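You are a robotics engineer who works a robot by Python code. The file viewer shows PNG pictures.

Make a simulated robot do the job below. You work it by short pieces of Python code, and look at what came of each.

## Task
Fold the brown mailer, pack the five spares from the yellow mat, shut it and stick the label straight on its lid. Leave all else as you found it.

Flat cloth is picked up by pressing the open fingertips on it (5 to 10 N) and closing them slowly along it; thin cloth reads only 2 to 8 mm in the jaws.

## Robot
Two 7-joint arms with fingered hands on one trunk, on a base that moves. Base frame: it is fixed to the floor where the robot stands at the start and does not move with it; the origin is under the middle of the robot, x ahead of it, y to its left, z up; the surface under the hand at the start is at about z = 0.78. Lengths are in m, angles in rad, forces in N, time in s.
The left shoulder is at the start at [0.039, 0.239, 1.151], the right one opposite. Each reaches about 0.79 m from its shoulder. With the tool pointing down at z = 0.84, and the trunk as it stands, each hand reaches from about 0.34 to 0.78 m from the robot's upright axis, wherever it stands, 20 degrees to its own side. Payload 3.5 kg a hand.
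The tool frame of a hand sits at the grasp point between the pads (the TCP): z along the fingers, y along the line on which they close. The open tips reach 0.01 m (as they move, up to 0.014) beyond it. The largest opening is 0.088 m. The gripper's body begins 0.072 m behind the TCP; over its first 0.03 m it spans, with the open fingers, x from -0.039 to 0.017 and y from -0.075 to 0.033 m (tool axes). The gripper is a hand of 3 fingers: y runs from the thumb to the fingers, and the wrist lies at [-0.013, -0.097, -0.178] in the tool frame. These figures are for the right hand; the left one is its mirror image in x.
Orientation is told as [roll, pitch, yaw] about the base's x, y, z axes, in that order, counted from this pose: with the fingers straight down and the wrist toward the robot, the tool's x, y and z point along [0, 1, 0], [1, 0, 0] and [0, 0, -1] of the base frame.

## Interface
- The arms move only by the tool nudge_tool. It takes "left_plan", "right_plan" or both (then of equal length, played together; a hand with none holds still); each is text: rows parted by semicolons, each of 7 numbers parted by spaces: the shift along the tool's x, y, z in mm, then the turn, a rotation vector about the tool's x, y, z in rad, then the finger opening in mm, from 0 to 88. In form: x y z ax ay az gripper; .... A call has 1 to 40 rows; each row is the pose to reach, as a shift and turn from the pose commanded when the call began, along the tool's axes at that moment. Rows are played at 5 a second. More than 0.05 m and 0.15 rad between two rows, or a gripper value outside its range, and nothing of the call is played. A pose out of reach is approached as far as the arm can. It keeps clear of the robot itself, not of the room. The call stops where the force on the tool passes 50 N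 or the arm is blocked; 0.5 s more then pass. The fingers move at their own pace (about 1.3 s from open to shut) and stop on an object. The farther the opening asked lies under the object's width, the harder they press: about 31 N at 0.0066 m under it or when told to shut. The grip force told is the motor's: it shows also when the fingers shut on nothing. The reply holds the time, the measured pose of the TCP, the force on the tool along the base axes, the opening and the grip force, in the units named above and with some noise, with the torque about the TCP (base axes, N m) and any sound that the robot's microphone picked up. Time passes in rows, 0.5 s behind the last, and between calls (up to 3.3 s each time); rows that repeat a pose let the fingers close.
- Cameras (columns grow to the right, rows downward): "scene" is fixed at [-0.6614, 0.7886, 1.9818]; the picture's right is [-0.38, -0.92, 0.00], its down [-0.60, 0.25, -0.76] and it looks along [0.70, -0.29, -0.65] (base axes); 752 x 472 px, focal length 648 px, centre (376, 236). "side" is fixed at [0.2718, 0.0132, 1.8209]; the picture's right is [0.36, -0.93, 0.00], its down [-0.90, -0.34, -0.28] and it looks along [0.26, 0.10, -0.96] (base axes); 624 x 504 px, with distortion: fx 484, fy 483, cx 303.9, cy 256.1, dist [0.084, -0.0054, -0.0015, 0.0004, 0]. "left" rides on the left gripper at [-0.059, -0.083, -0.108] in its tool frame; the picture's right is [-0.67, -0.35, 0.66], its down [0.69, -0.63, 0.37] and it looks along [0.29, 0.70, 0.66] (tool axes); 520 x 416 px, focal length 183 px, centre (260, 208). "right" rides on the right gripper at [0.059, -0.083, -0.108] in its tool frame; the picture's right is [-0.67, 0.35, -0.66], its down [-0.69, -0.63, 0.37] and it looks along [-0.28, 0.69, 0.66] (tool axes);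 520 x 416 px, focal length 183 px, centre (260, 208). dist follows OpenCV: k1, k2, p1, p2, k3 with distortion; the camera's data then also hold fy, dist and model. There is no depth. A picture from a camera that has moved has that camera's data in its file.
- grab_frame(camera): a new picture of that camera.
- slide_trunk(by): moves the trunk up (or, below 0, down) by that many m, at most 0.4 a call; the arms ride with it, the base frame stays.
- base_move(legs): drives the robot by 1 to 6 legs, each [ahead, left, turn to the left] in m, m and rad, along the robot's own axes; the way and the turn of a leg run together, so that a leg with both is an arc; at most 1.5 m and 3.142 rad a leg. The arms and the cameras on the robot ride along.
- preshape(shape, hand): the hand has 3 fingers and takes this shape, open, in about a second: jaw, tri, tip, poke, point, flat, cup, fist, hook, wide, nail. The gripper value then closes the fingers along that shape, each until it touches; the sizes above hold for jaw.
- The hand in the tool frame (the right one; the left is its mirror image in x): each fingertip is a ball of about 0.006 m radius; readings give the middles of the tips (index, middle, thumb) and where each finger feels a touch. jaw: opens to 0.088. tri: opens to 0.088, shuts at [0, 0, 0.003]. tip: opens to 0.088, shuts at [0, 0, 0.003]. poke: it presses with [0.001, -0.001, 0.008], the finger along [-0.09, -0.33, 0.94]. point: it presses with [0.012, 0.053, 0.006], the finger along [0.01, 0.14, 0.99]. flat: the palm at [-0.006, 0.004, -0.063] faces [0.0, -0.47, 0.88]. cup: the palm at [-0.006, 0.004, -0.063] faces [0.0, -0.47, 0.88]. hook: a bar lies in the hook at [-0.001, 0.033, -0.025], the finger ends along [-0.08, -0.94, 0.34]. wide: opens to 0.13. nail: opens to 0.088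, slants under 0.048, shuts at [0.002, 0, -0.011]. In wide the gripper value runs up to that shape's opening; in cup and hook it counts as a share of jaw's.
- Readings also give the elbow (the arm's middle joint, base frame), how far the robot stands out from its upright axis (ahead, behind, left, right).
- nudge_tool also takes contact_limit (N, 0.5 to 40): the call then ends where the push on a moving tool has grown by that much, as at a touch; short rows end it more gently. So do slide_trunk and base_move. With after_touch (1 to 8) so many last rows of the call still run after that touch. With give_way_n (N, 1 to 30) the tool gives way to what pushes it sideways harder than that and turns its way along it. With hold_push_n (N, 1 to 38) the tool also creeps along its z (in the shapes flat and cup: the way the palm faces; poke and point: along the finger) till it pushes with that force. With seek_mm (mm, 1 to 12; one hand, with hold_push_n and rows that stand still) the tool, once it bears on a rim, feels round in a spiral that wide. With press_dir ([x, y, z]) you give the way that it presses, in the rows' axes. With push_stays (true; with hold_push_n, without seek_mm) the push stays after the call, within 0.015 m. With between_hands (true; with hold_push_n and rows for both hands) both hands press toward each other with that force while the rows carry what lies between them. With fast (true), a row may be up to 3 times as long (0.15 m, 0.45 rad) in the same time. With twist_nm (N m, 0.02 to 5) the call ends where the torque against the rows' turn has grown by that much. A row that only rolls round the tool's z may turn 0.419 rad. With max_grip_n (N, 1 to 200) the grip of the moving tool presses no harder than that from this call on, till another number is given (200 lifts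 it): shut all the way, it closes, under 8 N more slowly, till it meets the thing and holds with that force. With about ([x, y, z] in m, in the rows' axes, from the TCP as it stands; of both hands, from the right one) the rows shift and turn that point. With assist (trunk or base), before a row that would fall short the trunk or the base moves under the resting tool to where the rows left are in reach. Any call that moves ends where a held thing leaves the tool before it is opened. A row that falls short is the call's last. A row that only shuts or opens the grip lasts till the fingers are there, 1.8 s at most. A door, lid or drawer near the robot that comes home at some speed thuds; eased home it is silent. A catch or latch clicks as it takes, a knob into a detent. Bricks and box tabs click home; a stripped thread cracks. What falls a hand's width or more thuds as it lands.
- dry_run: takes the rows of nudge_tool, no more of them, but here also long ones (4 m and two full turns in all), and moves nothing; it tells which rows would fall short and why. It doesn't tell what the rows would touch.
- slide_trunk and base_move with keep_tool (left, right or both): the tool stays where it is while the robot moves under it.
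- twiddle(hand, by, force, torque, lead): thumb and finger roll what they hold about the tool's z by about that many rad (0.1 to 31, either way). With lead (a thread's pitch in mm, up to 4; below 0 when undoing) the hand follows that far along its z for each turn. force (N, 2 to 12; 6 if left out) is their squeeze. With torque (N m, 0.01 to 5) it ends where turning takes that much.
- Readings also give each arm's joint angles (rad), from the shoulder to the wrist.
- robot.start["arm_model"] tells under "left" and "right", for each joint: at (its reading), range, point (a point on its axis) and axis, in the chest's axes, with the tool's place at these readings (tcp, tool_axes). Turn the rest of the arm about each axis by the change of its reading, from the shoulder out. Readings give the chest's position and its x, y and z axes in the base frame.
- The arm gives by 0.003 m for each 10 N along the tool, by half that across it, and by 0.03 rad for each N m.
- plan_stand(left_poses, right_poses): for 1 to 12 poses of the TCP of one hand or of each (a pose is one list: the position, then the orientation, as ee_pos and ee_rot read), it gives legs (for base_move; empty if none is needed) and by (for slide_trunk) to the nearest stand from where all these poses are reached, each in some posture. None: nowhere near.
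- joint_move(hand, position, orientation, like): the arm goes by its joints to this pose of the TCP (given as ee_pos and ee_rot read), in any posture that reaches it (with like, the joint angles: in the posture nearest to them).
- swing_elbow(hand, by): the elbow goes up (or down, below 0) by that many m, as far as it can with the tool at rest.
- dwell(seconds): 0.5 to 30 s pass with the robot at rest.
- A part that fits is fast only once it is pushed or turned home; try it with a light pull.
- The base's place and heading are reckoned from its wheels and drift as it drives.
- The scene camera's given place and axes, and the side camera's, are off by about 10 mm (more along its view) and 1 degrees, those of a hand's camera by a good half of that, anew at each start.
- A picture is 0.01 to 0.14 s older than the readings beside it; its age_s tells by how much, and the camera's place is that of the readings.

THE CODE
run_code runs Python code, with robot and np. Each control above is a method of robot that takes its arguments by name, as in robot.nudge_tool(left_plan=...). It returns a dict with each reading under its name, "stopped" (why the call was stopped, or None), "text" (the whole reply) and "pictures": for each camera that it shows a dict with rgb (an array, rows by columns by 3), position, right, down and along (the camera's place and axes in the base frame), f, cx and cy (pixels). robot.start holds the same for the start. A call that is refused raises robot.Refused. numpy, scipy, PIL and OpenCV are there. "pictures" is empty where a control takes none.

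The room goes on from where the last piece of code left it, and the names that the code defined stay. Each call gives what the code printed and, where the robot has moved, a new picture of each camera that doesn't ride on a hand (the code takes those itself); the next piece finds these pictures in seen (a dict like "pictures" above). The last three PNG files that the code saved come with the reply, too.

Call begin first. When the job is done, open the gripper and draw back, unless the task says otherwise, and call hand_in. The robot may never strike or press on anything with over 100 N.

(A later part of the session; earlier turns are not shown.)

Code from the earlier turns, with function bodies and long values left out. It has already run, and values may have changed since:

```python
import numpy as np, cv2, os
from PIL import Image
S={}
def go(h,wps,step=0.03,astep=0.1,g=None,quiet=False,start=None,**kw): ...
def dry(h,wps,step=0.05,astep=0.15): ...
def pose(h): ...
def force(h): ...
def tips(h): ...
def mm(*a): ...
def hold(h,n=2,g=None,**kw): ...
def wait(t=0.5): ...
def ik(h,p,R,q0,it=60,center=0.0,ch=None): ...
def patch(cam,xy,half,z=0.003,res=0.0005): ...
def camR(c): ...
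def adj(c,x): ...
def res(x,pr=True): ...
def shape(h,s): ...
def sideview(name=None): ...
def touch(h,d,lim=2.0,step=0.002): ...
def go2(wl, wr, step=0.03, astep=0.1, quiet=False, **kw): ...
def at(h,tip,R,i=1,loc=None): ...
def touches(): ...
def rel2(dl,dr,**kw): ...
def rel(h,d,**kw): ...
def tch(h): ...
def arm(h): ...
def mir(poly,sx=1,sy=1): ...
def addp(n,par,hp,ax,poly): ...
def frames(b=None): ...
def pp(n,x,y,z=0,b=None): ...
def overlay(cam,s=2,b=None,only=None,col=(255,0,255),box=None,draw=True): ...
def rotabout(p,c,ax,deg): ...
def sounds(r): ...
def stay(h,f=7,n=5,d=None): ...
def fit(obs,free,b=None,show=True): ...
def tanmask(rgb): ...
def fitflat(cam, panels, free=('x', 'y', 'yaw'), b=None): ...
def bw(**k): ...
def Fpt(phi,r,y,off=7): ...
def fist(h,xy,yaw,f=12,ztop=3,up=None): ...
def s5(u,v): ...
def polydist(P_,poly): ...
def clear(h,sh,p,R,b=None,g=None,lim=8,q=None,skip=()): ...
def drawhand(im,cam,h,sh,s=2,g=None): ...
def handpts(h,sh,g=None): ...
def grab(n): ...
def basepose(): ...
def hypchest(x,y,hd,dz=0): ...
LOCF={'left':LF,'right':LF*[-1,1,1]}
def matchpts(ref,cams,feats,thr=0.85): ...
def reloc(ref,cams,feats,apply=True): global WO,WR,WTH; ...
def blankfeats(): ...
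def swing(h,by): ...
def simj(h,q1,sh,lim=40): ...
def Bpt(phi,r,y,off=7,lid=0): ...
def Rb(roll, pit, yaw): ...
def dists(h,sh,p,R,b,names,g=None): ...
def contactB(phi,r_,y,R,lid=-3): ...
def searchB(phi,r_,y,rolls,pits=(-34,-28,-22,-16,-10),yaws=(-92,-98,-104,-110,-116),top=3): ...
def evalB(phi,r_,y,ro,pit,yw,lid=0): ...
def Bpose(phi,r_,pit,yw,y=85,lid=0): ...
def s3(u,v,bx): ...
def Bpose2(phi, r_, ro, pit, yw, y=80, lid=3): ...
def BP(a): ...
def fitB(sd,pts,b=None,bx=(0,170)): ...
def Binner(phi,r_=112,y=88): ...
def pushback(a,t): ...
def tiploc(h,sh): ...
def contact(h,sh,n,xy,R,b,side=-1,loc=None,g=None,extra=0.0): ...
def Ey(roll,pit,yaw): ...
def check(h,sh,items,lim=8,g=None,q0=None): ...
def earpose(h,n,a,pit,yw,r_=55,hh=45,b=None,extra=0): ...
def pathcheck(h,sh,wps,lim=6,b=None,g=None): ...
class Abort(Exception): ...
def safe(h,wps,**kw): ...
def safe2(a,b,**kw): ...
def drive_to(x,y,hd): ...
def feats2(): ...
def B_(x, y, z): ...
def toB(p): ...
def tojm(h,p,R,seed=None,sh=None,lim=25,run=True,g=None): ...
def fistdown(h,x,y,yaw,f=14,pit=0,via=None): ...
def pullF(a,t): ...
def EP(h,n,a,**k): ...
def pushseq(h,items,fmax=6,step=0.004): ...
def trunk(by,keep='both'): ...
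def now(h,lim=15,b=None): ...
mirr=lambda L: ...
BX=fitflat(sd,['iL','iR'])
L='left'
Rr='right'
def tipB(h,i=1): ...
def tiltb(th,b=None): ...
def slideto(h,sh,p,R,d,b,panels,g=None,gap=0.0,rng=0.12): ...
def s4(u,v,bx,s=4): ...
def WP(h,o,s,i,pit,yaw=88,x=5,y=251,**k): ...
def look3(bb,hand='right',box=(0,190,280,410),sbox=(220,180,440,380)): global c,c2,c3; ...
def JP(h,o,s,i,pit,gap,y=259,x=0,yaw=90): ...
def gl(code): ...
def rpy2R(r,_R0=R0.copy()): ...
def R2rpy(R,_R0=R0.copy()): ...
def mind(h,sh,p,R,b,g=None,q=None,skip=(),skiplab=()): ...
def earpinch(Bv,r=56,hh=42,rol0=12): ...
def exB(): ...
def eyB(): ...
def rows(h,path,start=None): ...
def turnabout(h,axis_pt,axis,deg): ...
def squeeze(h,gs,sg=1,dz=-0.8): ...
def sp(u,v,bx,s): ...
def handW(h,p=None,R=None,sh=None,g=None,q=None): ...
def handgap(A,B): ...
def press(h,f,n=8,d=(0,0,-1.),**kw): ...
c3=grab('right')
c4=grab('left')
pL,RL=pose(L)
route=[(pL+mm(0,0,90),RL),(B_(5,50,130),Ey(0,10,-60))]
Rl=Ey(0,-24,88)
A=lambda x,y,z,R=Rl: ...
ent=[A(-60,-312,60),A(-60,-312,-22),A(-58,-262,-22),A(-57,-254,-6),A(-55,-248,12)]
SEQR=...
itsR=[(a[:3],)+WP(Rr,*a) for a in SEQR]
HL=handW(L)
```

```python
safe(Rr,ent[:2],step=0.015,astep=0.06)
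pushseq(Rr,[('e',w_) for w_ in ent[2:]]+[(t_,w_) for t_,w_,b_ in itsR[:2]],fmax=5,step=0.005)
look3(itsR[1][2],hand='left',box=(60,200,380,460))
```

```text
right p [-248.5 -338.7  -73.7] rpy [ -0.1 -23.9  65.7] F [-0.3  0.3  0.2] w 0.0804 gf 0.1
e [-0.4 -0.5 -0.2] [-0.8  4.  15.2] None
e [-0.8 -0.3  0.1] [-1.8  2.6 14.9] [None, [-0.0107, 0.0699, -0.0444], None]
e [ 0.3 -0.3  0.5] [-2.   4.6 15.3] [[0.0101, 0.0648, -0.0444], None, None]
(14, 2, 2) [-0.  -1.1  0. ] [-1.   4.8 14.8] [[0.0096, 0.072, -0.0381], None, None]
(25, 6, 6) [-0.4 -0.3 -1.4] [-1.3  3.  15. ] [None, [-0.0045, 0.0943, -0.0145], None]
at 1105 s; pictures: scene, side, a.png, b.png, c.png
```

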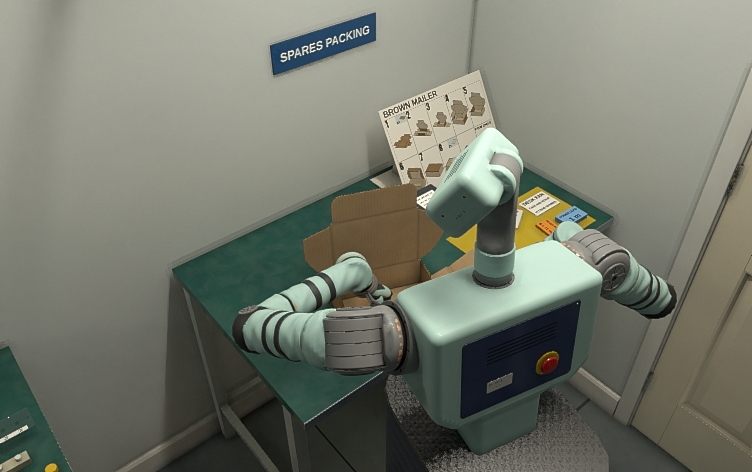

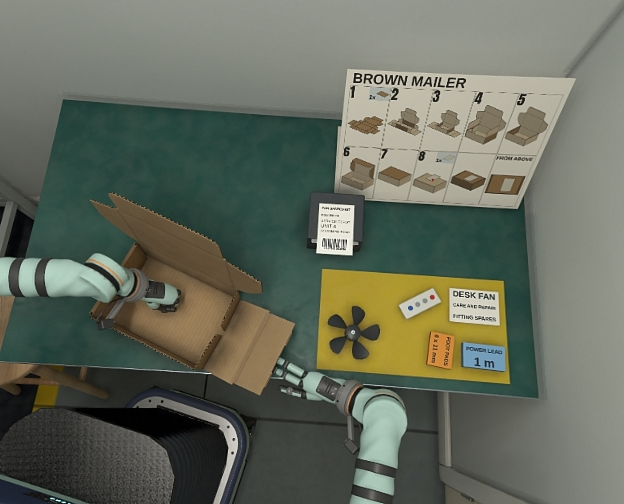

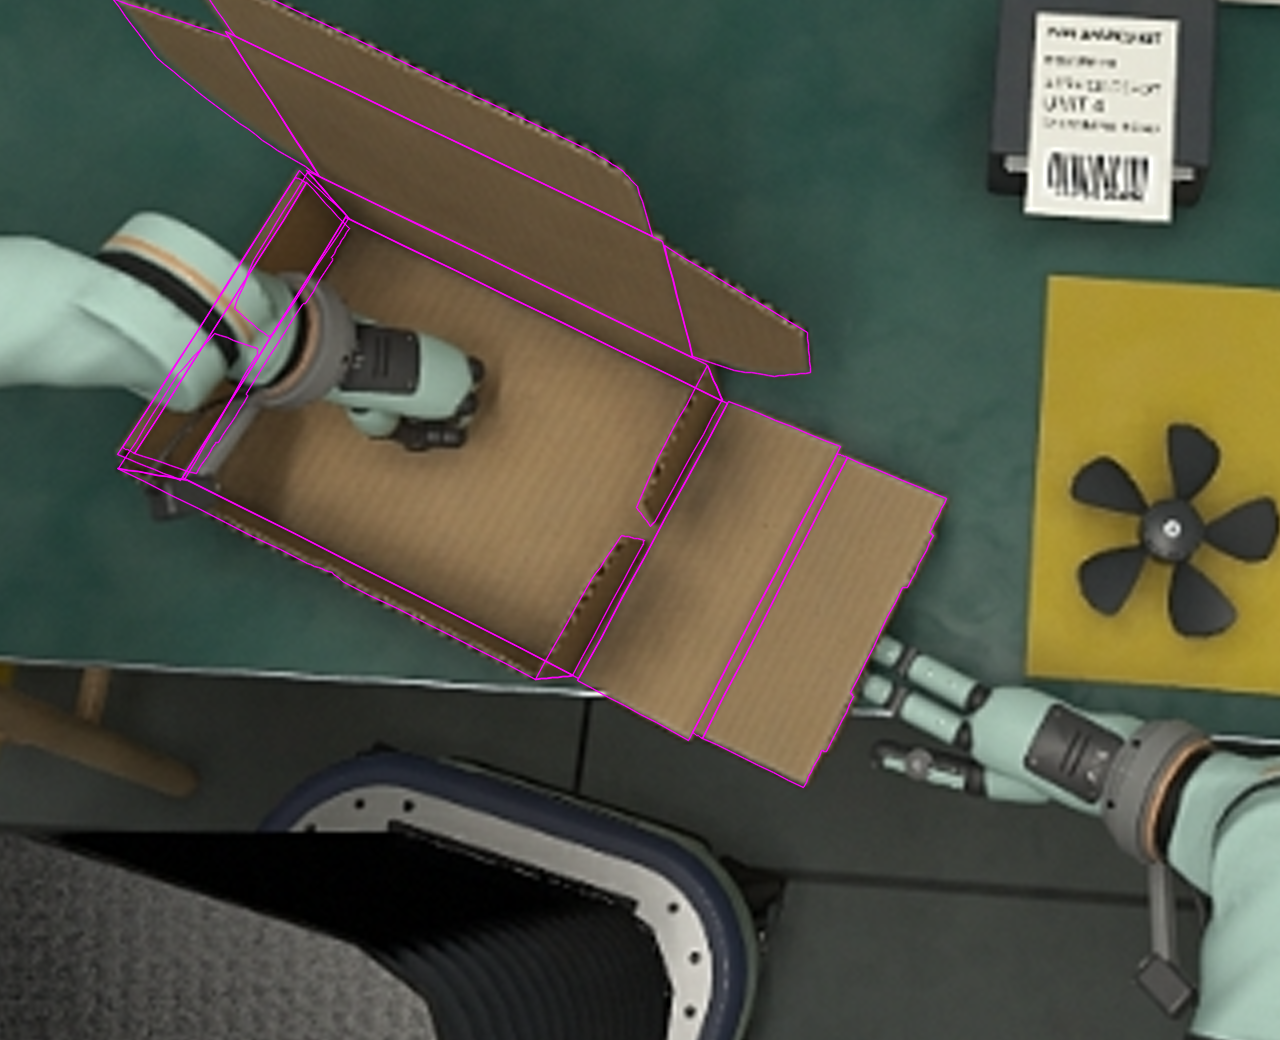

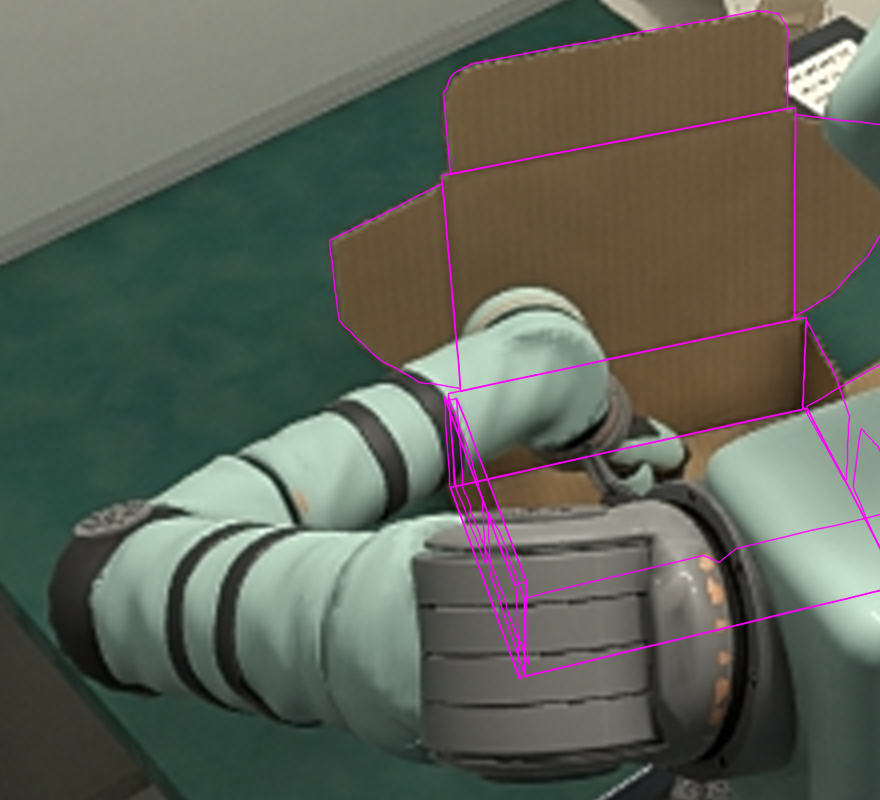

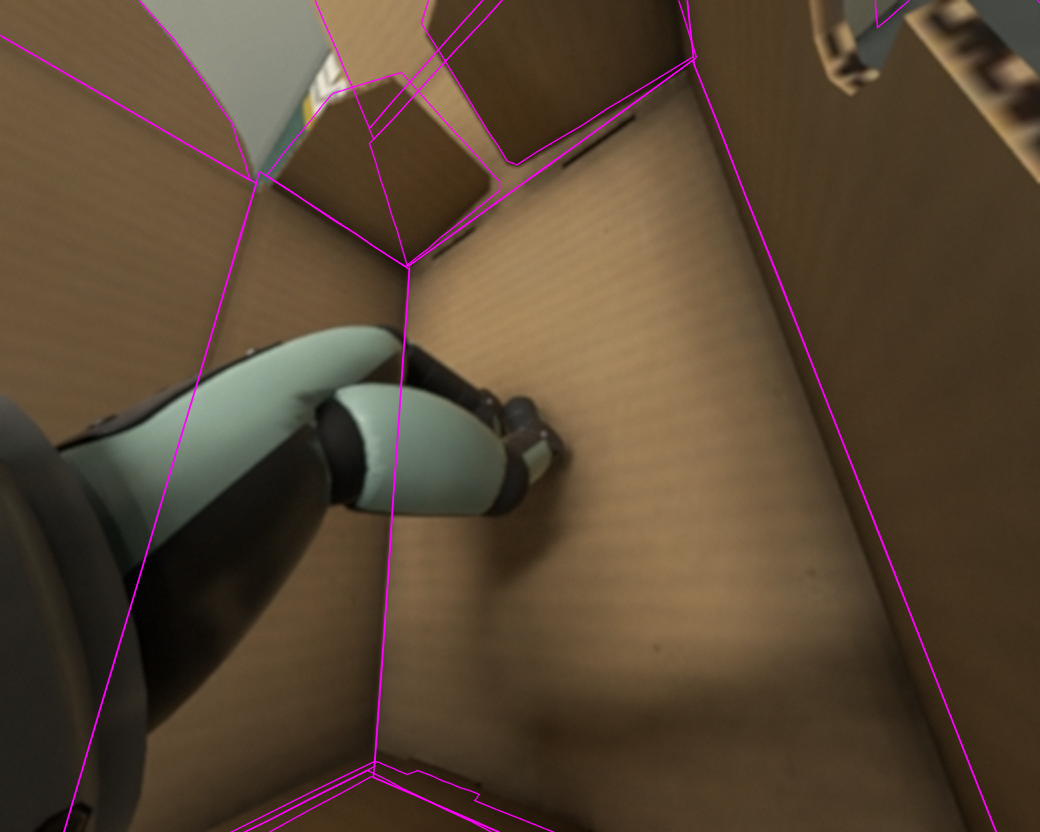

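```python
pushseq(Rr,[(t_,w_) for t_,w_,b_ in itsR[2:6]],fmax=6,step=0.006)
pushseq(Rr,[(t_,w_) for t_,w_,b_ in itsR[6:8]],fmax=7,step=0.004)
look3(itsR[7][2],hand='right',box=(60,200,380,460))
```

```text
(40, 8, 8) [-0.4  0.1 -1.5] [-2.1  3.6 14.9] [None, [-0.006, 0.0954, -0.0158], None]
(55, 8, 8) [ 0.1 -0.  -0.6] [-0.8  4.1 15.3] [None, [-0.0056, 0.0956, -0.0153], None]
(70, 8, 8) [ 0.1 -1.1  1.2] [-1.5  5.  16.9] [None, [-0.0051, 0.0989, -0.0221], None]
(88, 8, 8) [-0.2 -0.  -0.3] [-2.   3.5 15.3] [None, [-0.006, 0.0924, -0.0134], None]
(90, 25, 15) [-0.5 -3.3  1.3] [-1.4  2.8 15.8] [None, [-0.0073, 0.0936, -0.0149], None]
(90, 40, 25) [-0.6 -2.3  2.6] [-0.3  3.3 15. ] [None, [-0.008, 0.0909, -0.0133], None]
at 1115 s; pictures: scene, side, a.png, b.png, c.png
```

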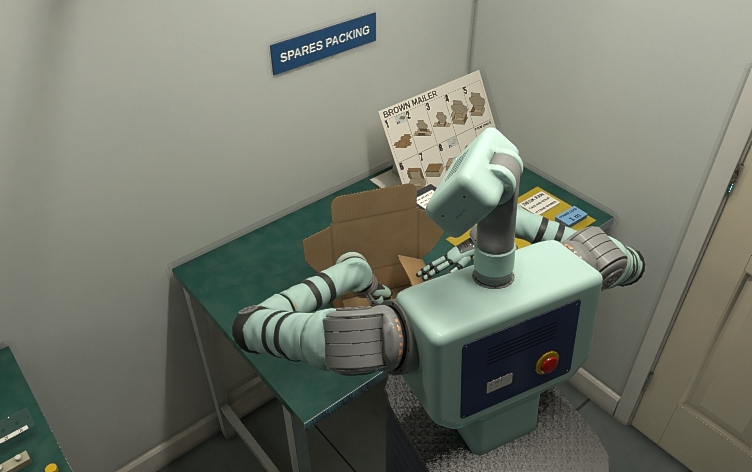

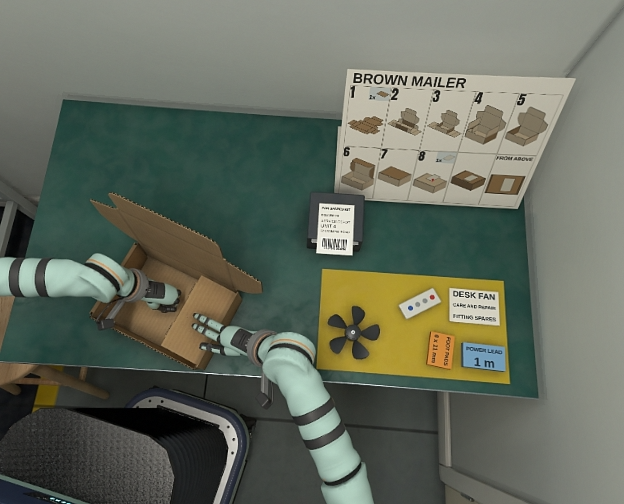

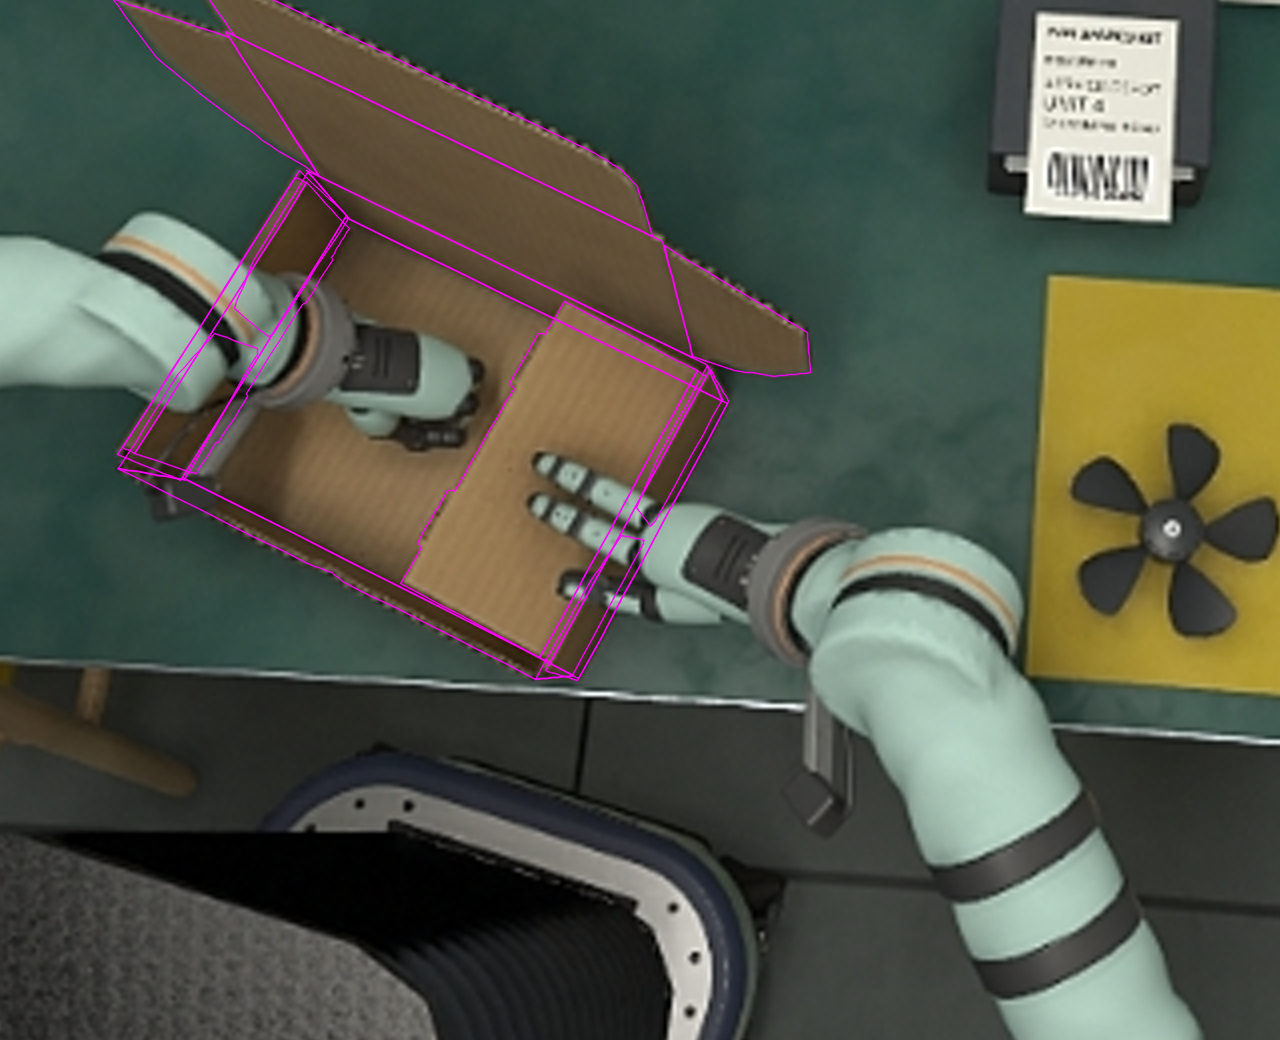

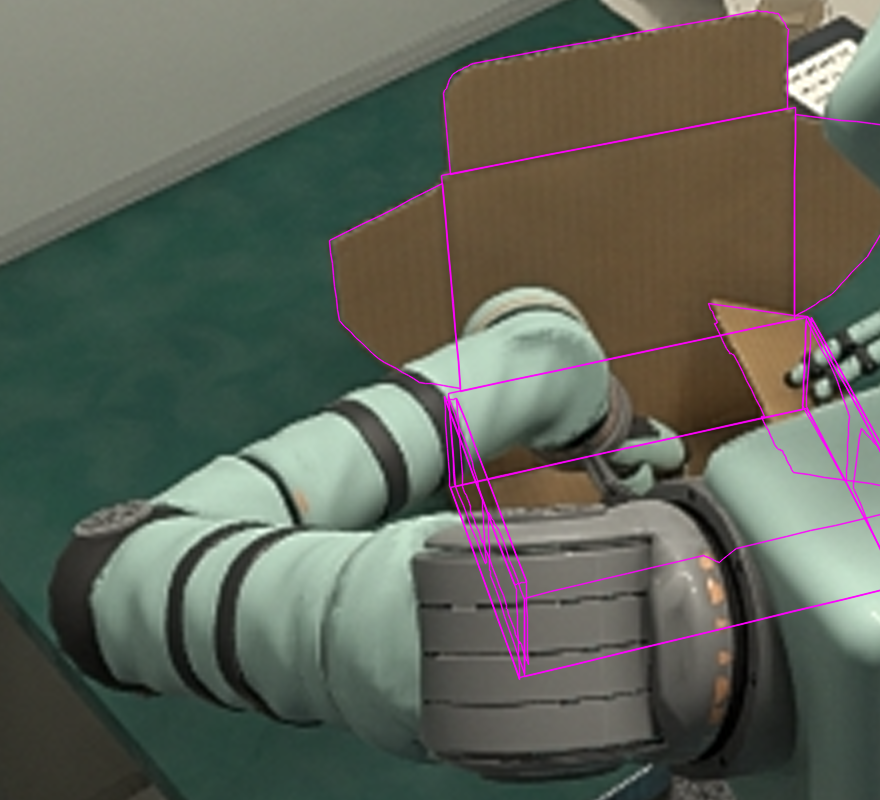

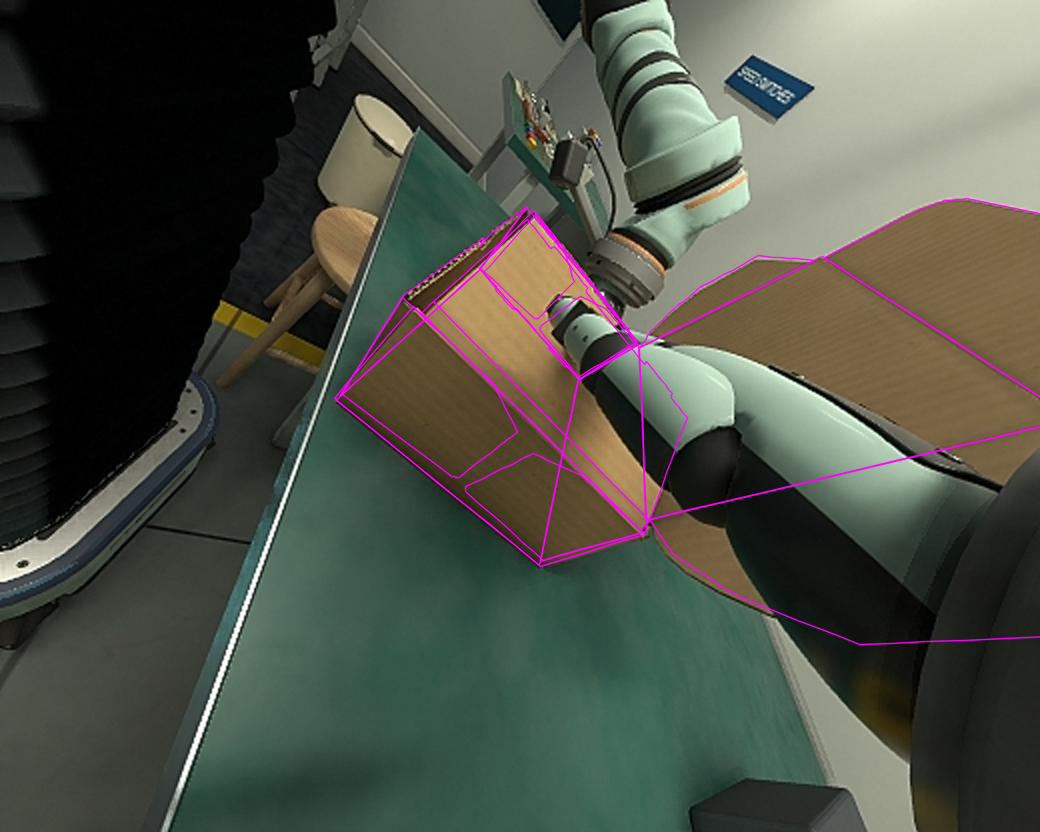

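```python
print(clear(L,'fist',*pose(L),b=itsR[8][2],lim=25,skip=('base',)))
pushseq(Rr,[(t_,w_) for t_,w_,b_ in itsR[8:]],fmax=8,step=0.003);wait(2.5)
c3=grab('right');Image.fromarray(overlay(c3,2,b=itsR[-1][2])).save('d.png')
back=[itsR[9][1],itsR[8][1],itsR[7][1],at(Rr,B_(3,-100,140),Ey(0,-12,88),loc=LOCF[Rr]),at(Rr,B_(3,-150,165),Ey(0,-12,88),loc=LOCF[Rr])]
safe(Rr,back,step=0.008,astep=0.05);wait(0.5);arm(Rr)
bb=bw(oR=69,sR=50,iR=40)
c=grab('side');Image.fromarray(overlay(c,4,b=bb,box=(60,200,380,460))).save('a.png')
c3=grab('right');Image.fromarray(overlay(c3,2,b=bb)).save('c.png')
```

```text
thumb2~table:2 middle0~table:7 middle1~table:7 index0~table:10 index1~table:10 thumb1~table:10 middle2~table:16 index2~table:17
(90, 55, 35) [-0.8 -0.3  2.2] [-1.5  1.9 14.9] [None, [-0.0082, 0.09, -0.0142], None]
(90, 68, 42) [-0.   0.3  2.2] [-1.9  2.3 14.6] [None, [-0.0084, 0.0894, -0.0118], None]
(90, 80, 50) [1.4 1.8 2.5] [-0.4  1.8 15.9] [None, [-0.0088, 0.0876, -0.012], None]
right p [-131.  -222.2  129.2] rpy [ -0.3 -12.   65.8] F [-0.1 -0.4  0. ] w 0.0 gf 0.1
right q [0.225, 1.091, -0.154, 2.096, 2.129, -1.365, -0.466] elbow [-450. -425.  240.] wrist [-177. -347.  284.]
at 1130 s; pictures: scene, side, d.png, a.png, c.png
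```

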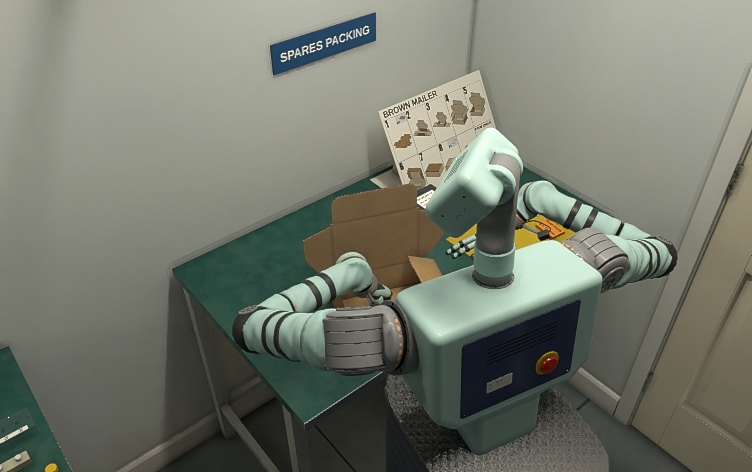

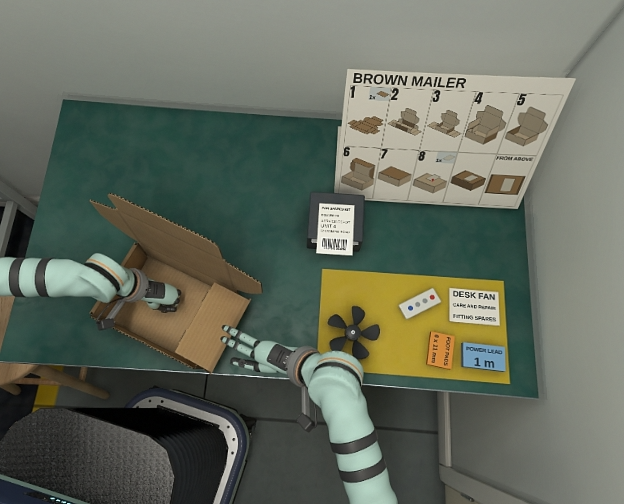

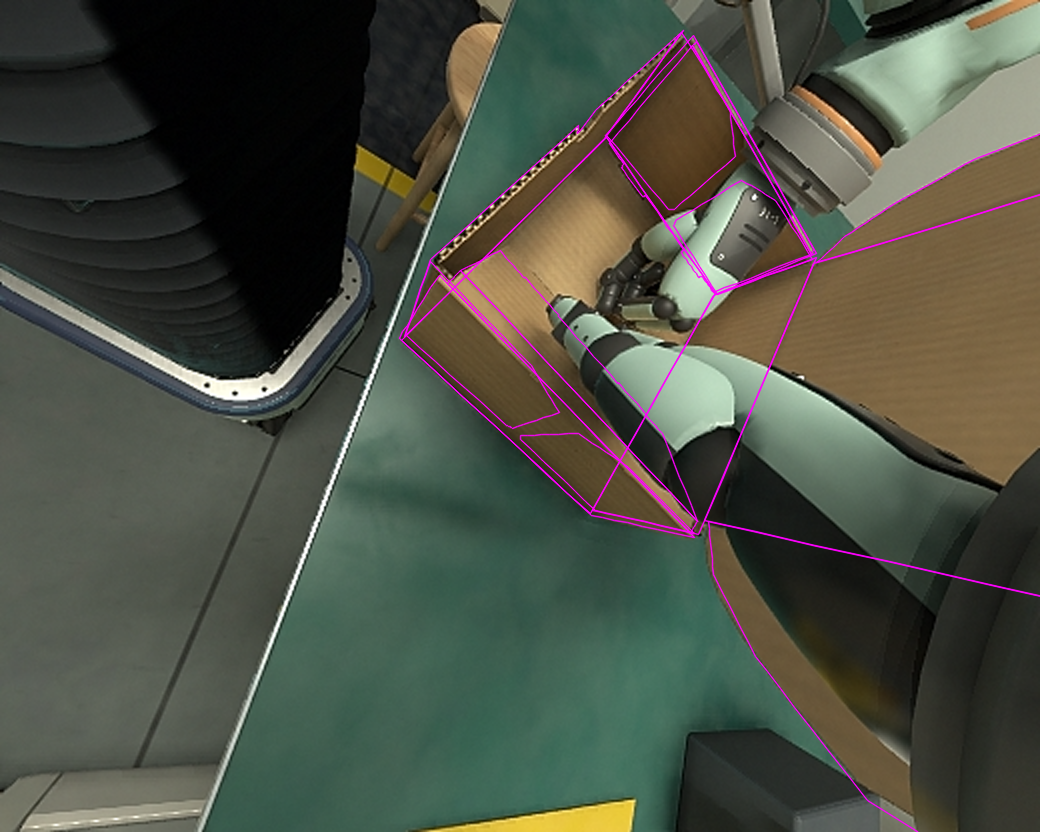

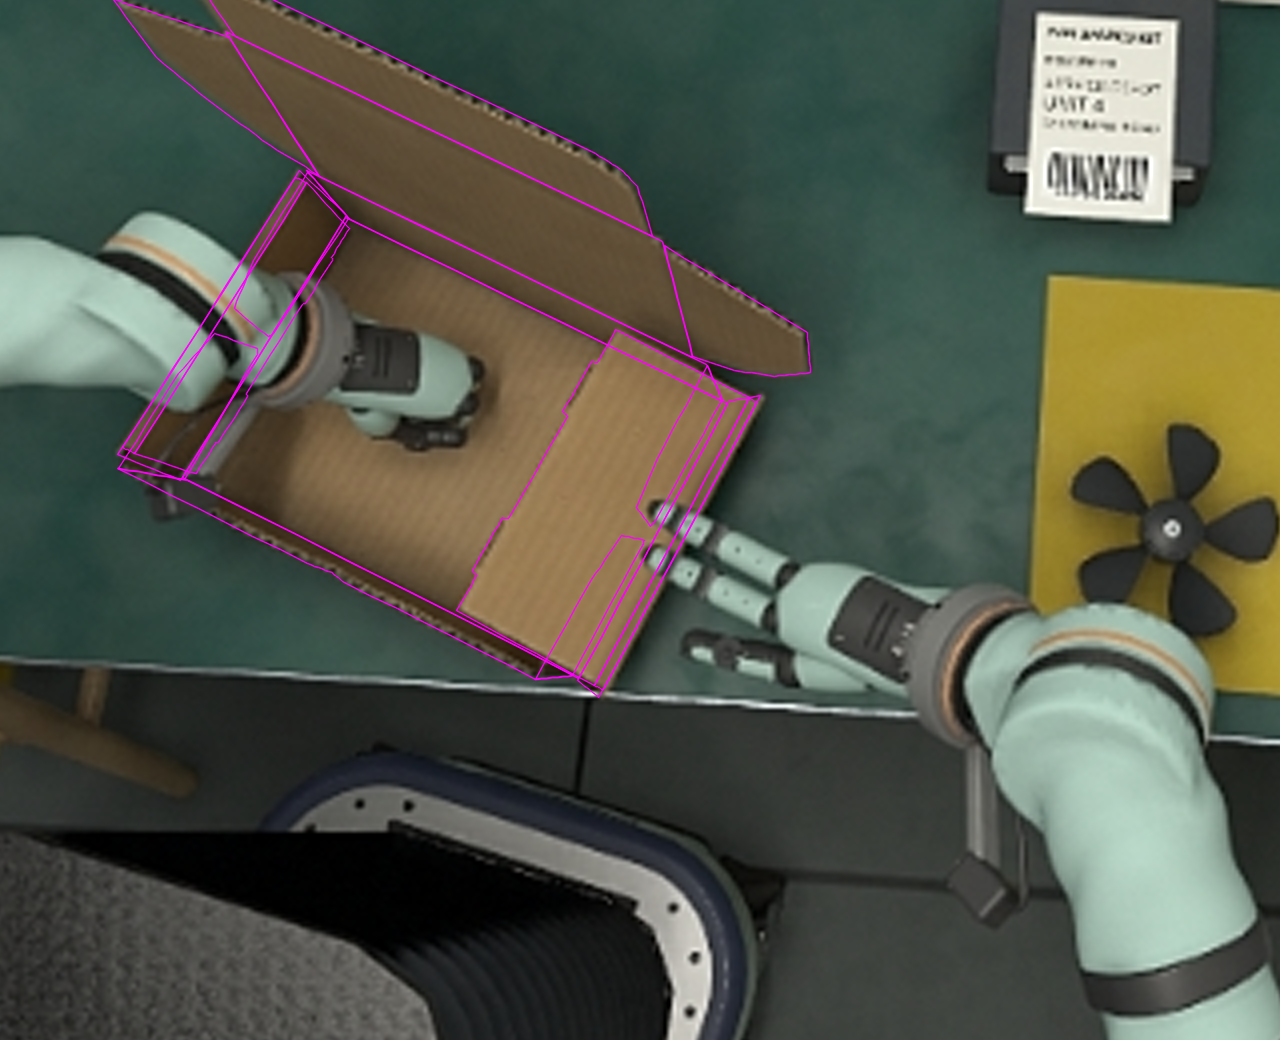

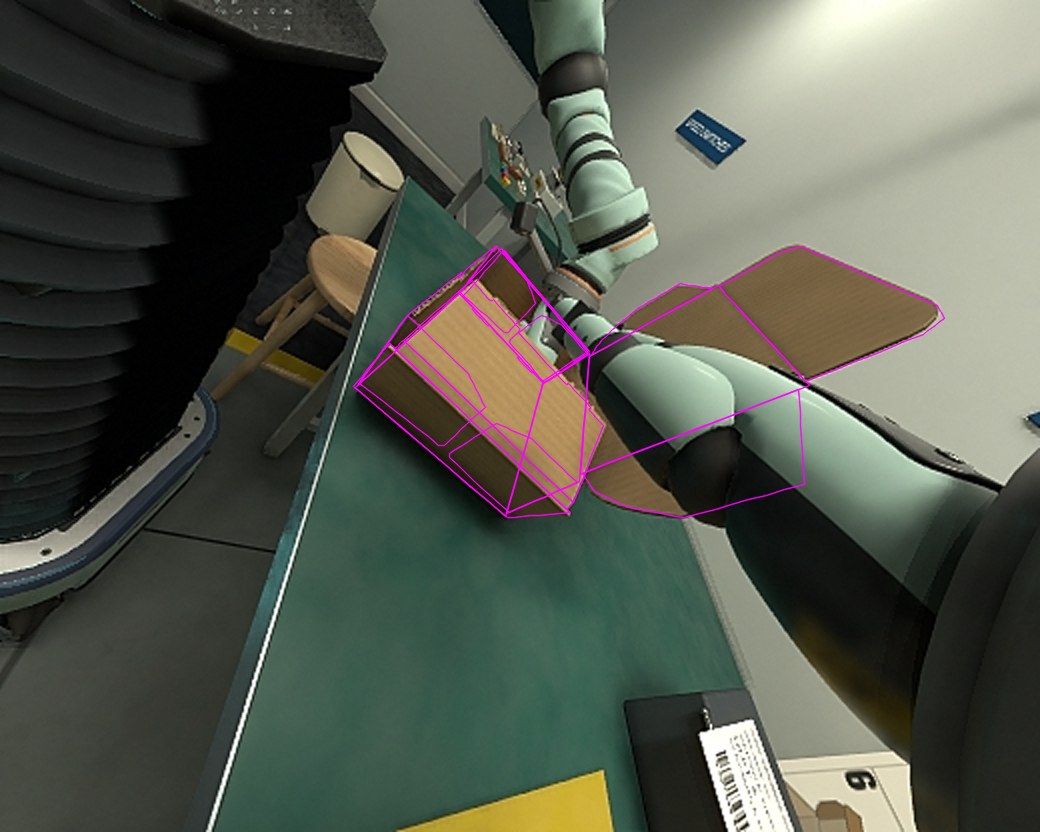

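```python
BX.update(oR=69,sR=50,iR=40)
JS=[(69,50,28,-20,14),(69,50,40,-20,12),(82,53,37,-15,10),(90,55,35,-10,8),(90,68,42,-8,5),(90,78,52,-7,3),(90,82,62,-7,3),(90,85,71,-6,2.5),(90,87,79,-5,2),(90,89,85,-4,1)]
jitsR=[(a[:3],)+JP(Rr,*a,x=6,y=266) for a in JS];q_=np.array(S['right_joint angles']);HL=handW(L)
for t_,(p_,R_,g_),b_ in jitsR:
    q_,e_,_=ik(Rr,p_,R_,q_,center=0.2);print(np.round(t_),toB(p_),g_,np.round(q_,2),round(e_,3),mind(Rr,'jaw',p_,R_,b_,g_,q_,skip=('iR','oR','sR','eFR','eBR')),handgap(handW(Rr,p_,R_,sh='jaw',g=g_,q=q_),HL))
shape(Rr,'jaw');hold(Rr,2,jitsR[0][1][2],max_grip_n=25)
pa,Ra_,ga=jitsR[0][1]
pre=[(pa+mm(0,0,20)-eyB()*0.015,Ra_,ga),(pa,Ra_,ga)]
assert not pathcheck(Rr,'jaw',pre,lim=5,g=ga)
safe(Rr,pre,step=0.012,astep=0.06);print(toB(pose(Rr)[0]))
```

```text
[69 50 28] [   6.  -139.8  108.2] 70.0 [ 0.39  0.82 -0.34  1.99  1.96 -1.3  -0.46] 0.0 (np.float64(64.4), np.str_('palm'), 'wR') (91, 'middle2', 'palm')
[69 50 40] [   6.  -133.4   97.7] 71.0 [ 0.39  0.79 -0.36  1.97  1.93 -1.3  -0.47] 0.0 (np.float64(62.7), np.str_('palm'), 'wR') (80, 'middle2', 'palm')
[82 53 37] [   6.  -110.    92.1] 70.0 [ 0.49  0.8  -0.49  1.98  1.81 -1.27 -0.34] 0.0 (np.float64(53.9), np.str_('ring'), 'wR') (55, 'middle2', 'palm')
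[90 55 35] [  6.  -96.2  87.5] 68.0 [ 0.6   0.82 -0.62  1.98  1.73 -1.25 -0.22] 0.0 (np.float64(44.9), np.str_('wrist'), 'wR') (39, 'middle2', 'palm')
[90 68 42] [  6.  -95.2  67.1] 65.0 [ 0.62  0.82 -0.68  1.95  1.68 -1.21 -0.24] 0.0 (np.float64(37.2), np.str_('wrist'), 'wR') (30, 'middle2', 'index0')
[90 78 52] [  6.  -98.1  48.3] 55.0 [ 0.61  0.82 -0.72  1.92  1.66 -1.18 -0.27] 0.0 (np.float64(34.7), np.str_('thumb2'), 'base') (33, 'middle1', 'index0')
[90 82 62] [   6.  -102.4   37.4] 45.0 [ 0.6   0.82 -0.73  1.9   1.65 -1.15 -0.31] 0.0 (np.float64(24.0), np.str_('palm'), 'iR') (39, 'middle1', 'index0')
[90 85 71] [   6.  -106.8   30.6] 34.0 [ 0.6   0.83 -0.75  1.89  1.65 -1.15 -0.32] 0.0 (np.float64(16.9), np.str_('palm'), 'iR') (45, 'middle0', 'index0')
[90 87 79] [   6.  -111.1   26.7] 24.0 [ 0.6   0.84 -0.76  1.89  1.64 -1.15 -0.32] 0.0 (np.float64(12.4), np.str_('palm'), 'sR') (52, 'middle0', 'index0')
[90 89 85] [   6.  -114.5   24.7] 15.0 [ 0.61  0.85 -0.78  1.89  1.64 -1.15 -0.31] 0.0 (np.float64(9.8), np.str_('palm'), 'sR') (58, 'middle0', 'index0')
right p [ -83.1 -136.8  107.6] rpy [  0.1 -20.   67.5] F [ 0.3 -0.5 -0.1] w 0.0711 gf 0.1
[   3.8 -139.2  107.6]
at 1135 s; pictures: scene, side
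```

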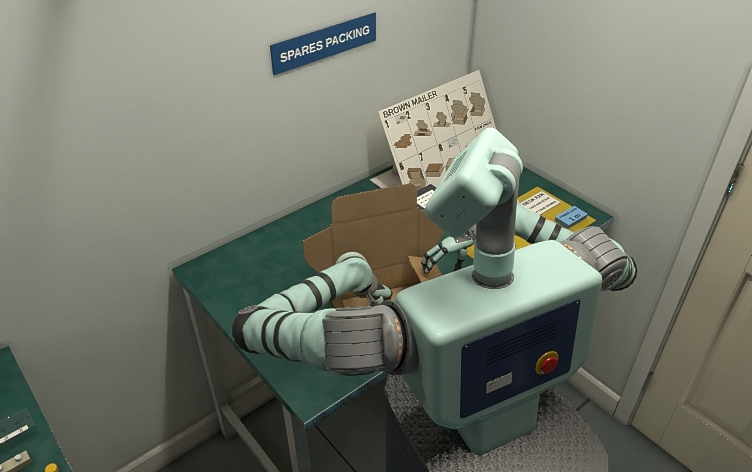

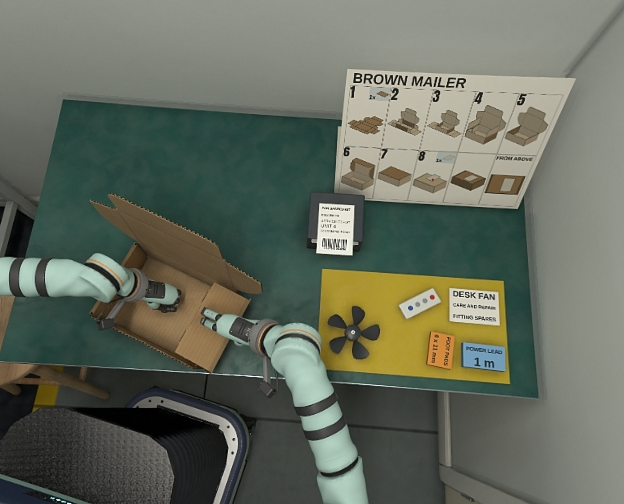

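```python
gs=[70,70,70,66,62,55,45,34,24,15]
for (t_,w_,b_),g_ in list(zip(jitsR,gs))[1:]:
    r_=go(Rr,[(w_[0],w_[1],g_)],step=0.003,astep=0.02,quiet=True)
    if r_['stopped'] and 'held thing' in r_['stopped']: r_=go(Rr,[(w_[0],w_[1],g_)],step=0.003,astep=0.02,quiet=True)
    print(t_,np.round(force(Rr),1),S['right_gripper_width'],S['right_grasp_force'],toB(tips(Rr))[1:,1:].ravel(),[x is not None for x in (tch(Rr) or [None]*3)],bool(r_['stopped']))
    if np.linalg.norm(force(Rr))>12: break
c=grab('side');Image.fromarray(overlay(c,4,b=b_,box=(60,200,380,460))).save('a.png')
c3=grab('right');Image.fromarray(overlay(c3,2,b=b_)).save('c.png')
c4=grab('left');Image.fromarray(overlay(c4,3,box=(100,0,400,200),draw=False)).save('b.png')
```

```text
(69, 50, 40) [0.1 0.2 0.9] 0.0711 0.2 [ -91.7  110.6 -170.2   83.2] [False, True, False] False
(82, 53, 37) [ 0.4 -0.3  0.7] 0.0711 0.0 [ -70.9   99.8 -151.5   79.1] [False, False, False] False
(90, 55, 35) [-0.6  0.5 -0.5] 0.0677 0.1 [ -58.2   91.3 -135.4   78.7] [False, False, True] False
(90, 68, 42) [-0.9 -1.1  8.8] 0.0486 0.9 [ -66.5   71.5 -128.7   61.4] [False, True, True] False
(90, 78, 52) [-0.4  0.7  1.4] 0.054 0.0 [ -65.    46.6 -132.7   40.3] [True, True, False] False
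(90, 82, 62) [-0.6 -3.8  4.4] 0.0384 3.5 [ -78.3   37.7 -127.2   33.7] [True, True, True] False
(90, 85, 71) [-1.5 -4.3  5. ] 0.0305 3.7 [ -86.1   29.  -125.9   25.4] [True, True, True] False
(90, 87, 79) [-1.9 -3.7  4.4] 0.0231 12.4 [ -94.3   27.5 -127.    25.7] [True, True, True] False
(90, 89, 85) [-0.2  0.8 12. ] 0.022 25.6 [ -93.8   26.  -126.8   24.8] [True, True, True] False
at 1148 s; pictures: scene, side, a.png, c.png, b.png
```

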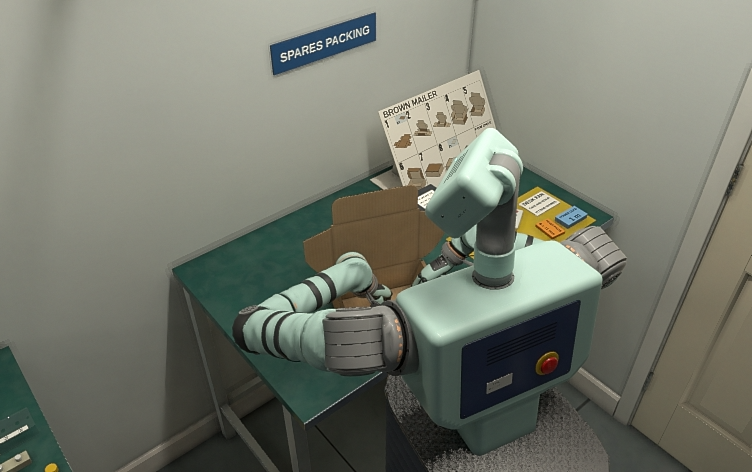

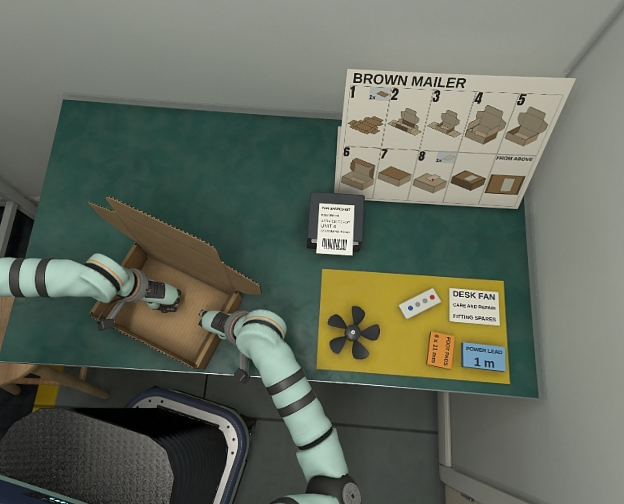

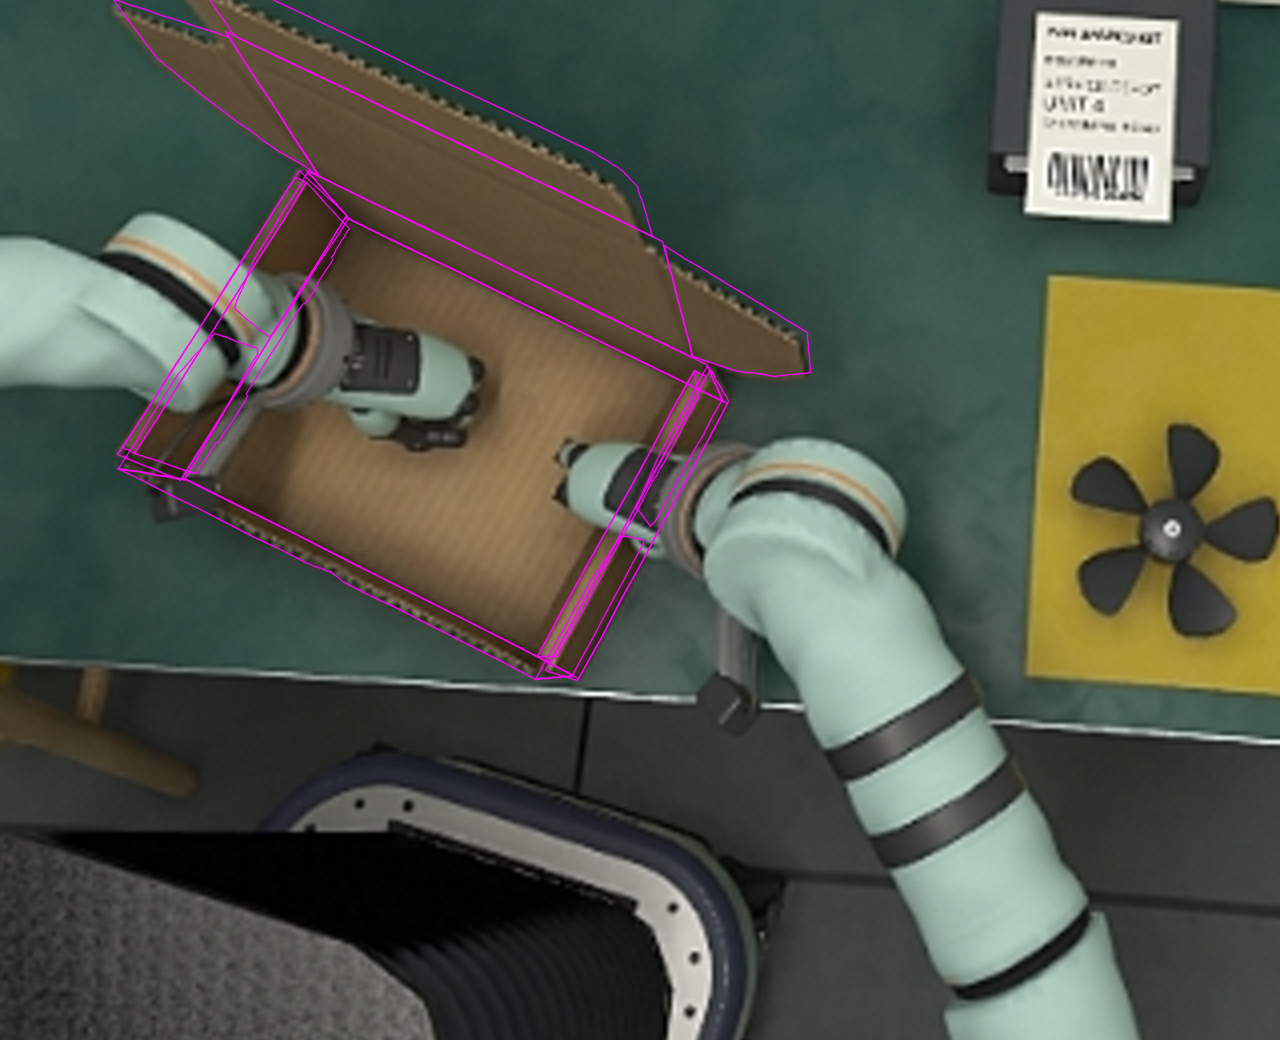

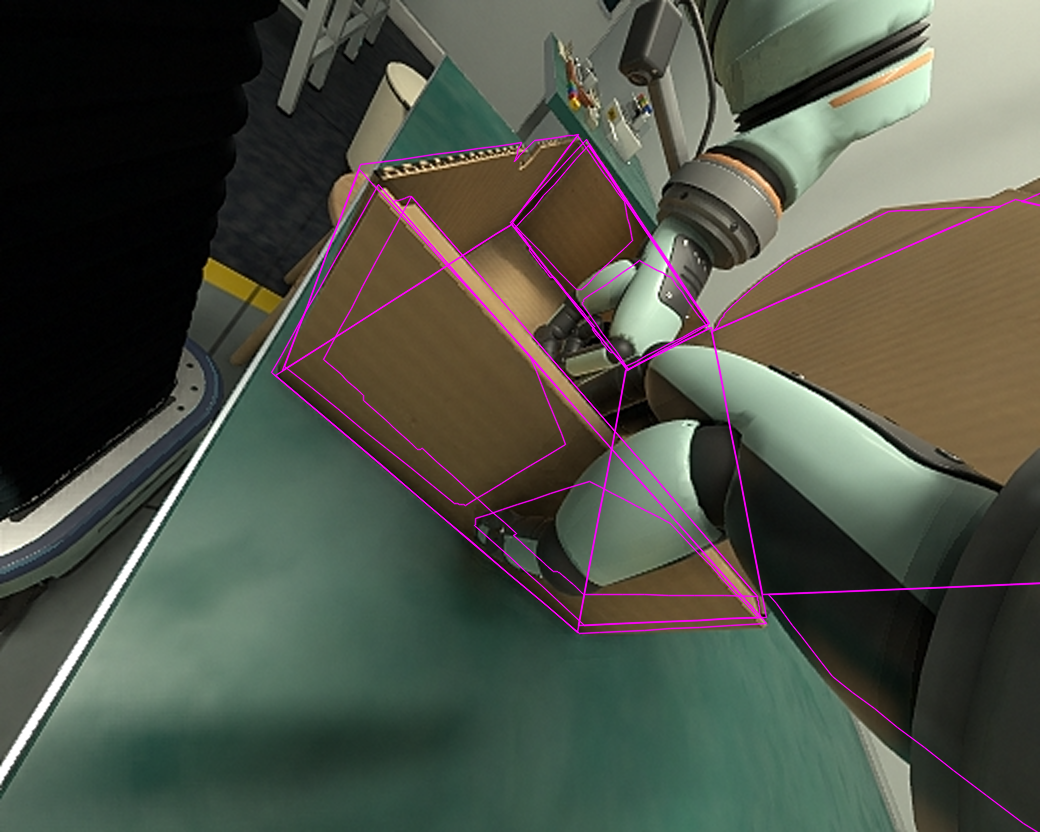

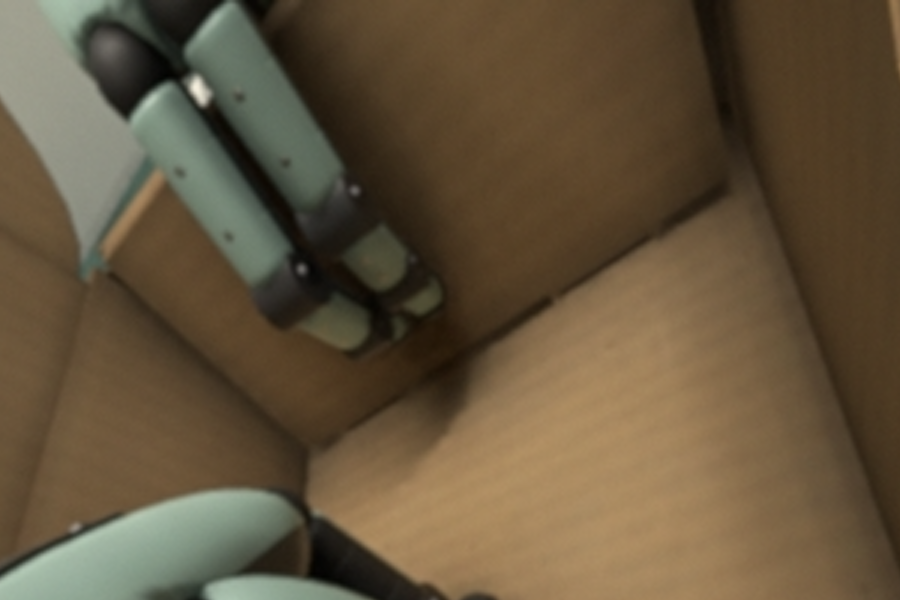

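```python
def st(h,r_=None): print(np.round(force(h),1),S[h+'_gripper_width'],S[h+'_grasp_force'],toB(tips(h))[1:,1:].ravel(),np.round(np.degrees(R2rpy(pose(h)[1])),1)[1],r_ and r_['stopped'])
for dz,dy in [(2.5,0),(2.5,0),(1.5,-1)]:
    r_=go(Rr,[(pose(Rr)[0]+mm(0,0,dz)+eyB()*dy/1000,None,0)],step=0.0012,quiet=True,max_grip_n=40);hold(Rr,1,0);st(Rr,r_)
    if S['right_gripper_width']<0.012 or force(Rr)[2]<-8: break
c4=grab('left');Image.fromarray(overlay(c4,3,box=(100,0,400,200),draw=False)).save('b.png')
```

```text
[-7.7 -6.7  3.4] 0.0171 31.1 [-104.5   26.9 -127.2   24.9] -3.8 None
[ -6.3 -10.4  -0.2] 0.0139 31.0 [-108.    27.2 -125.1   26.7] -3.6 None
[-4.8 -6.8  0. ] 0.0105 30.7 [-108.7   25.9 -124.6   26. ] -3.5 None
at 1153 s; pictures: scene, side, b.png
```

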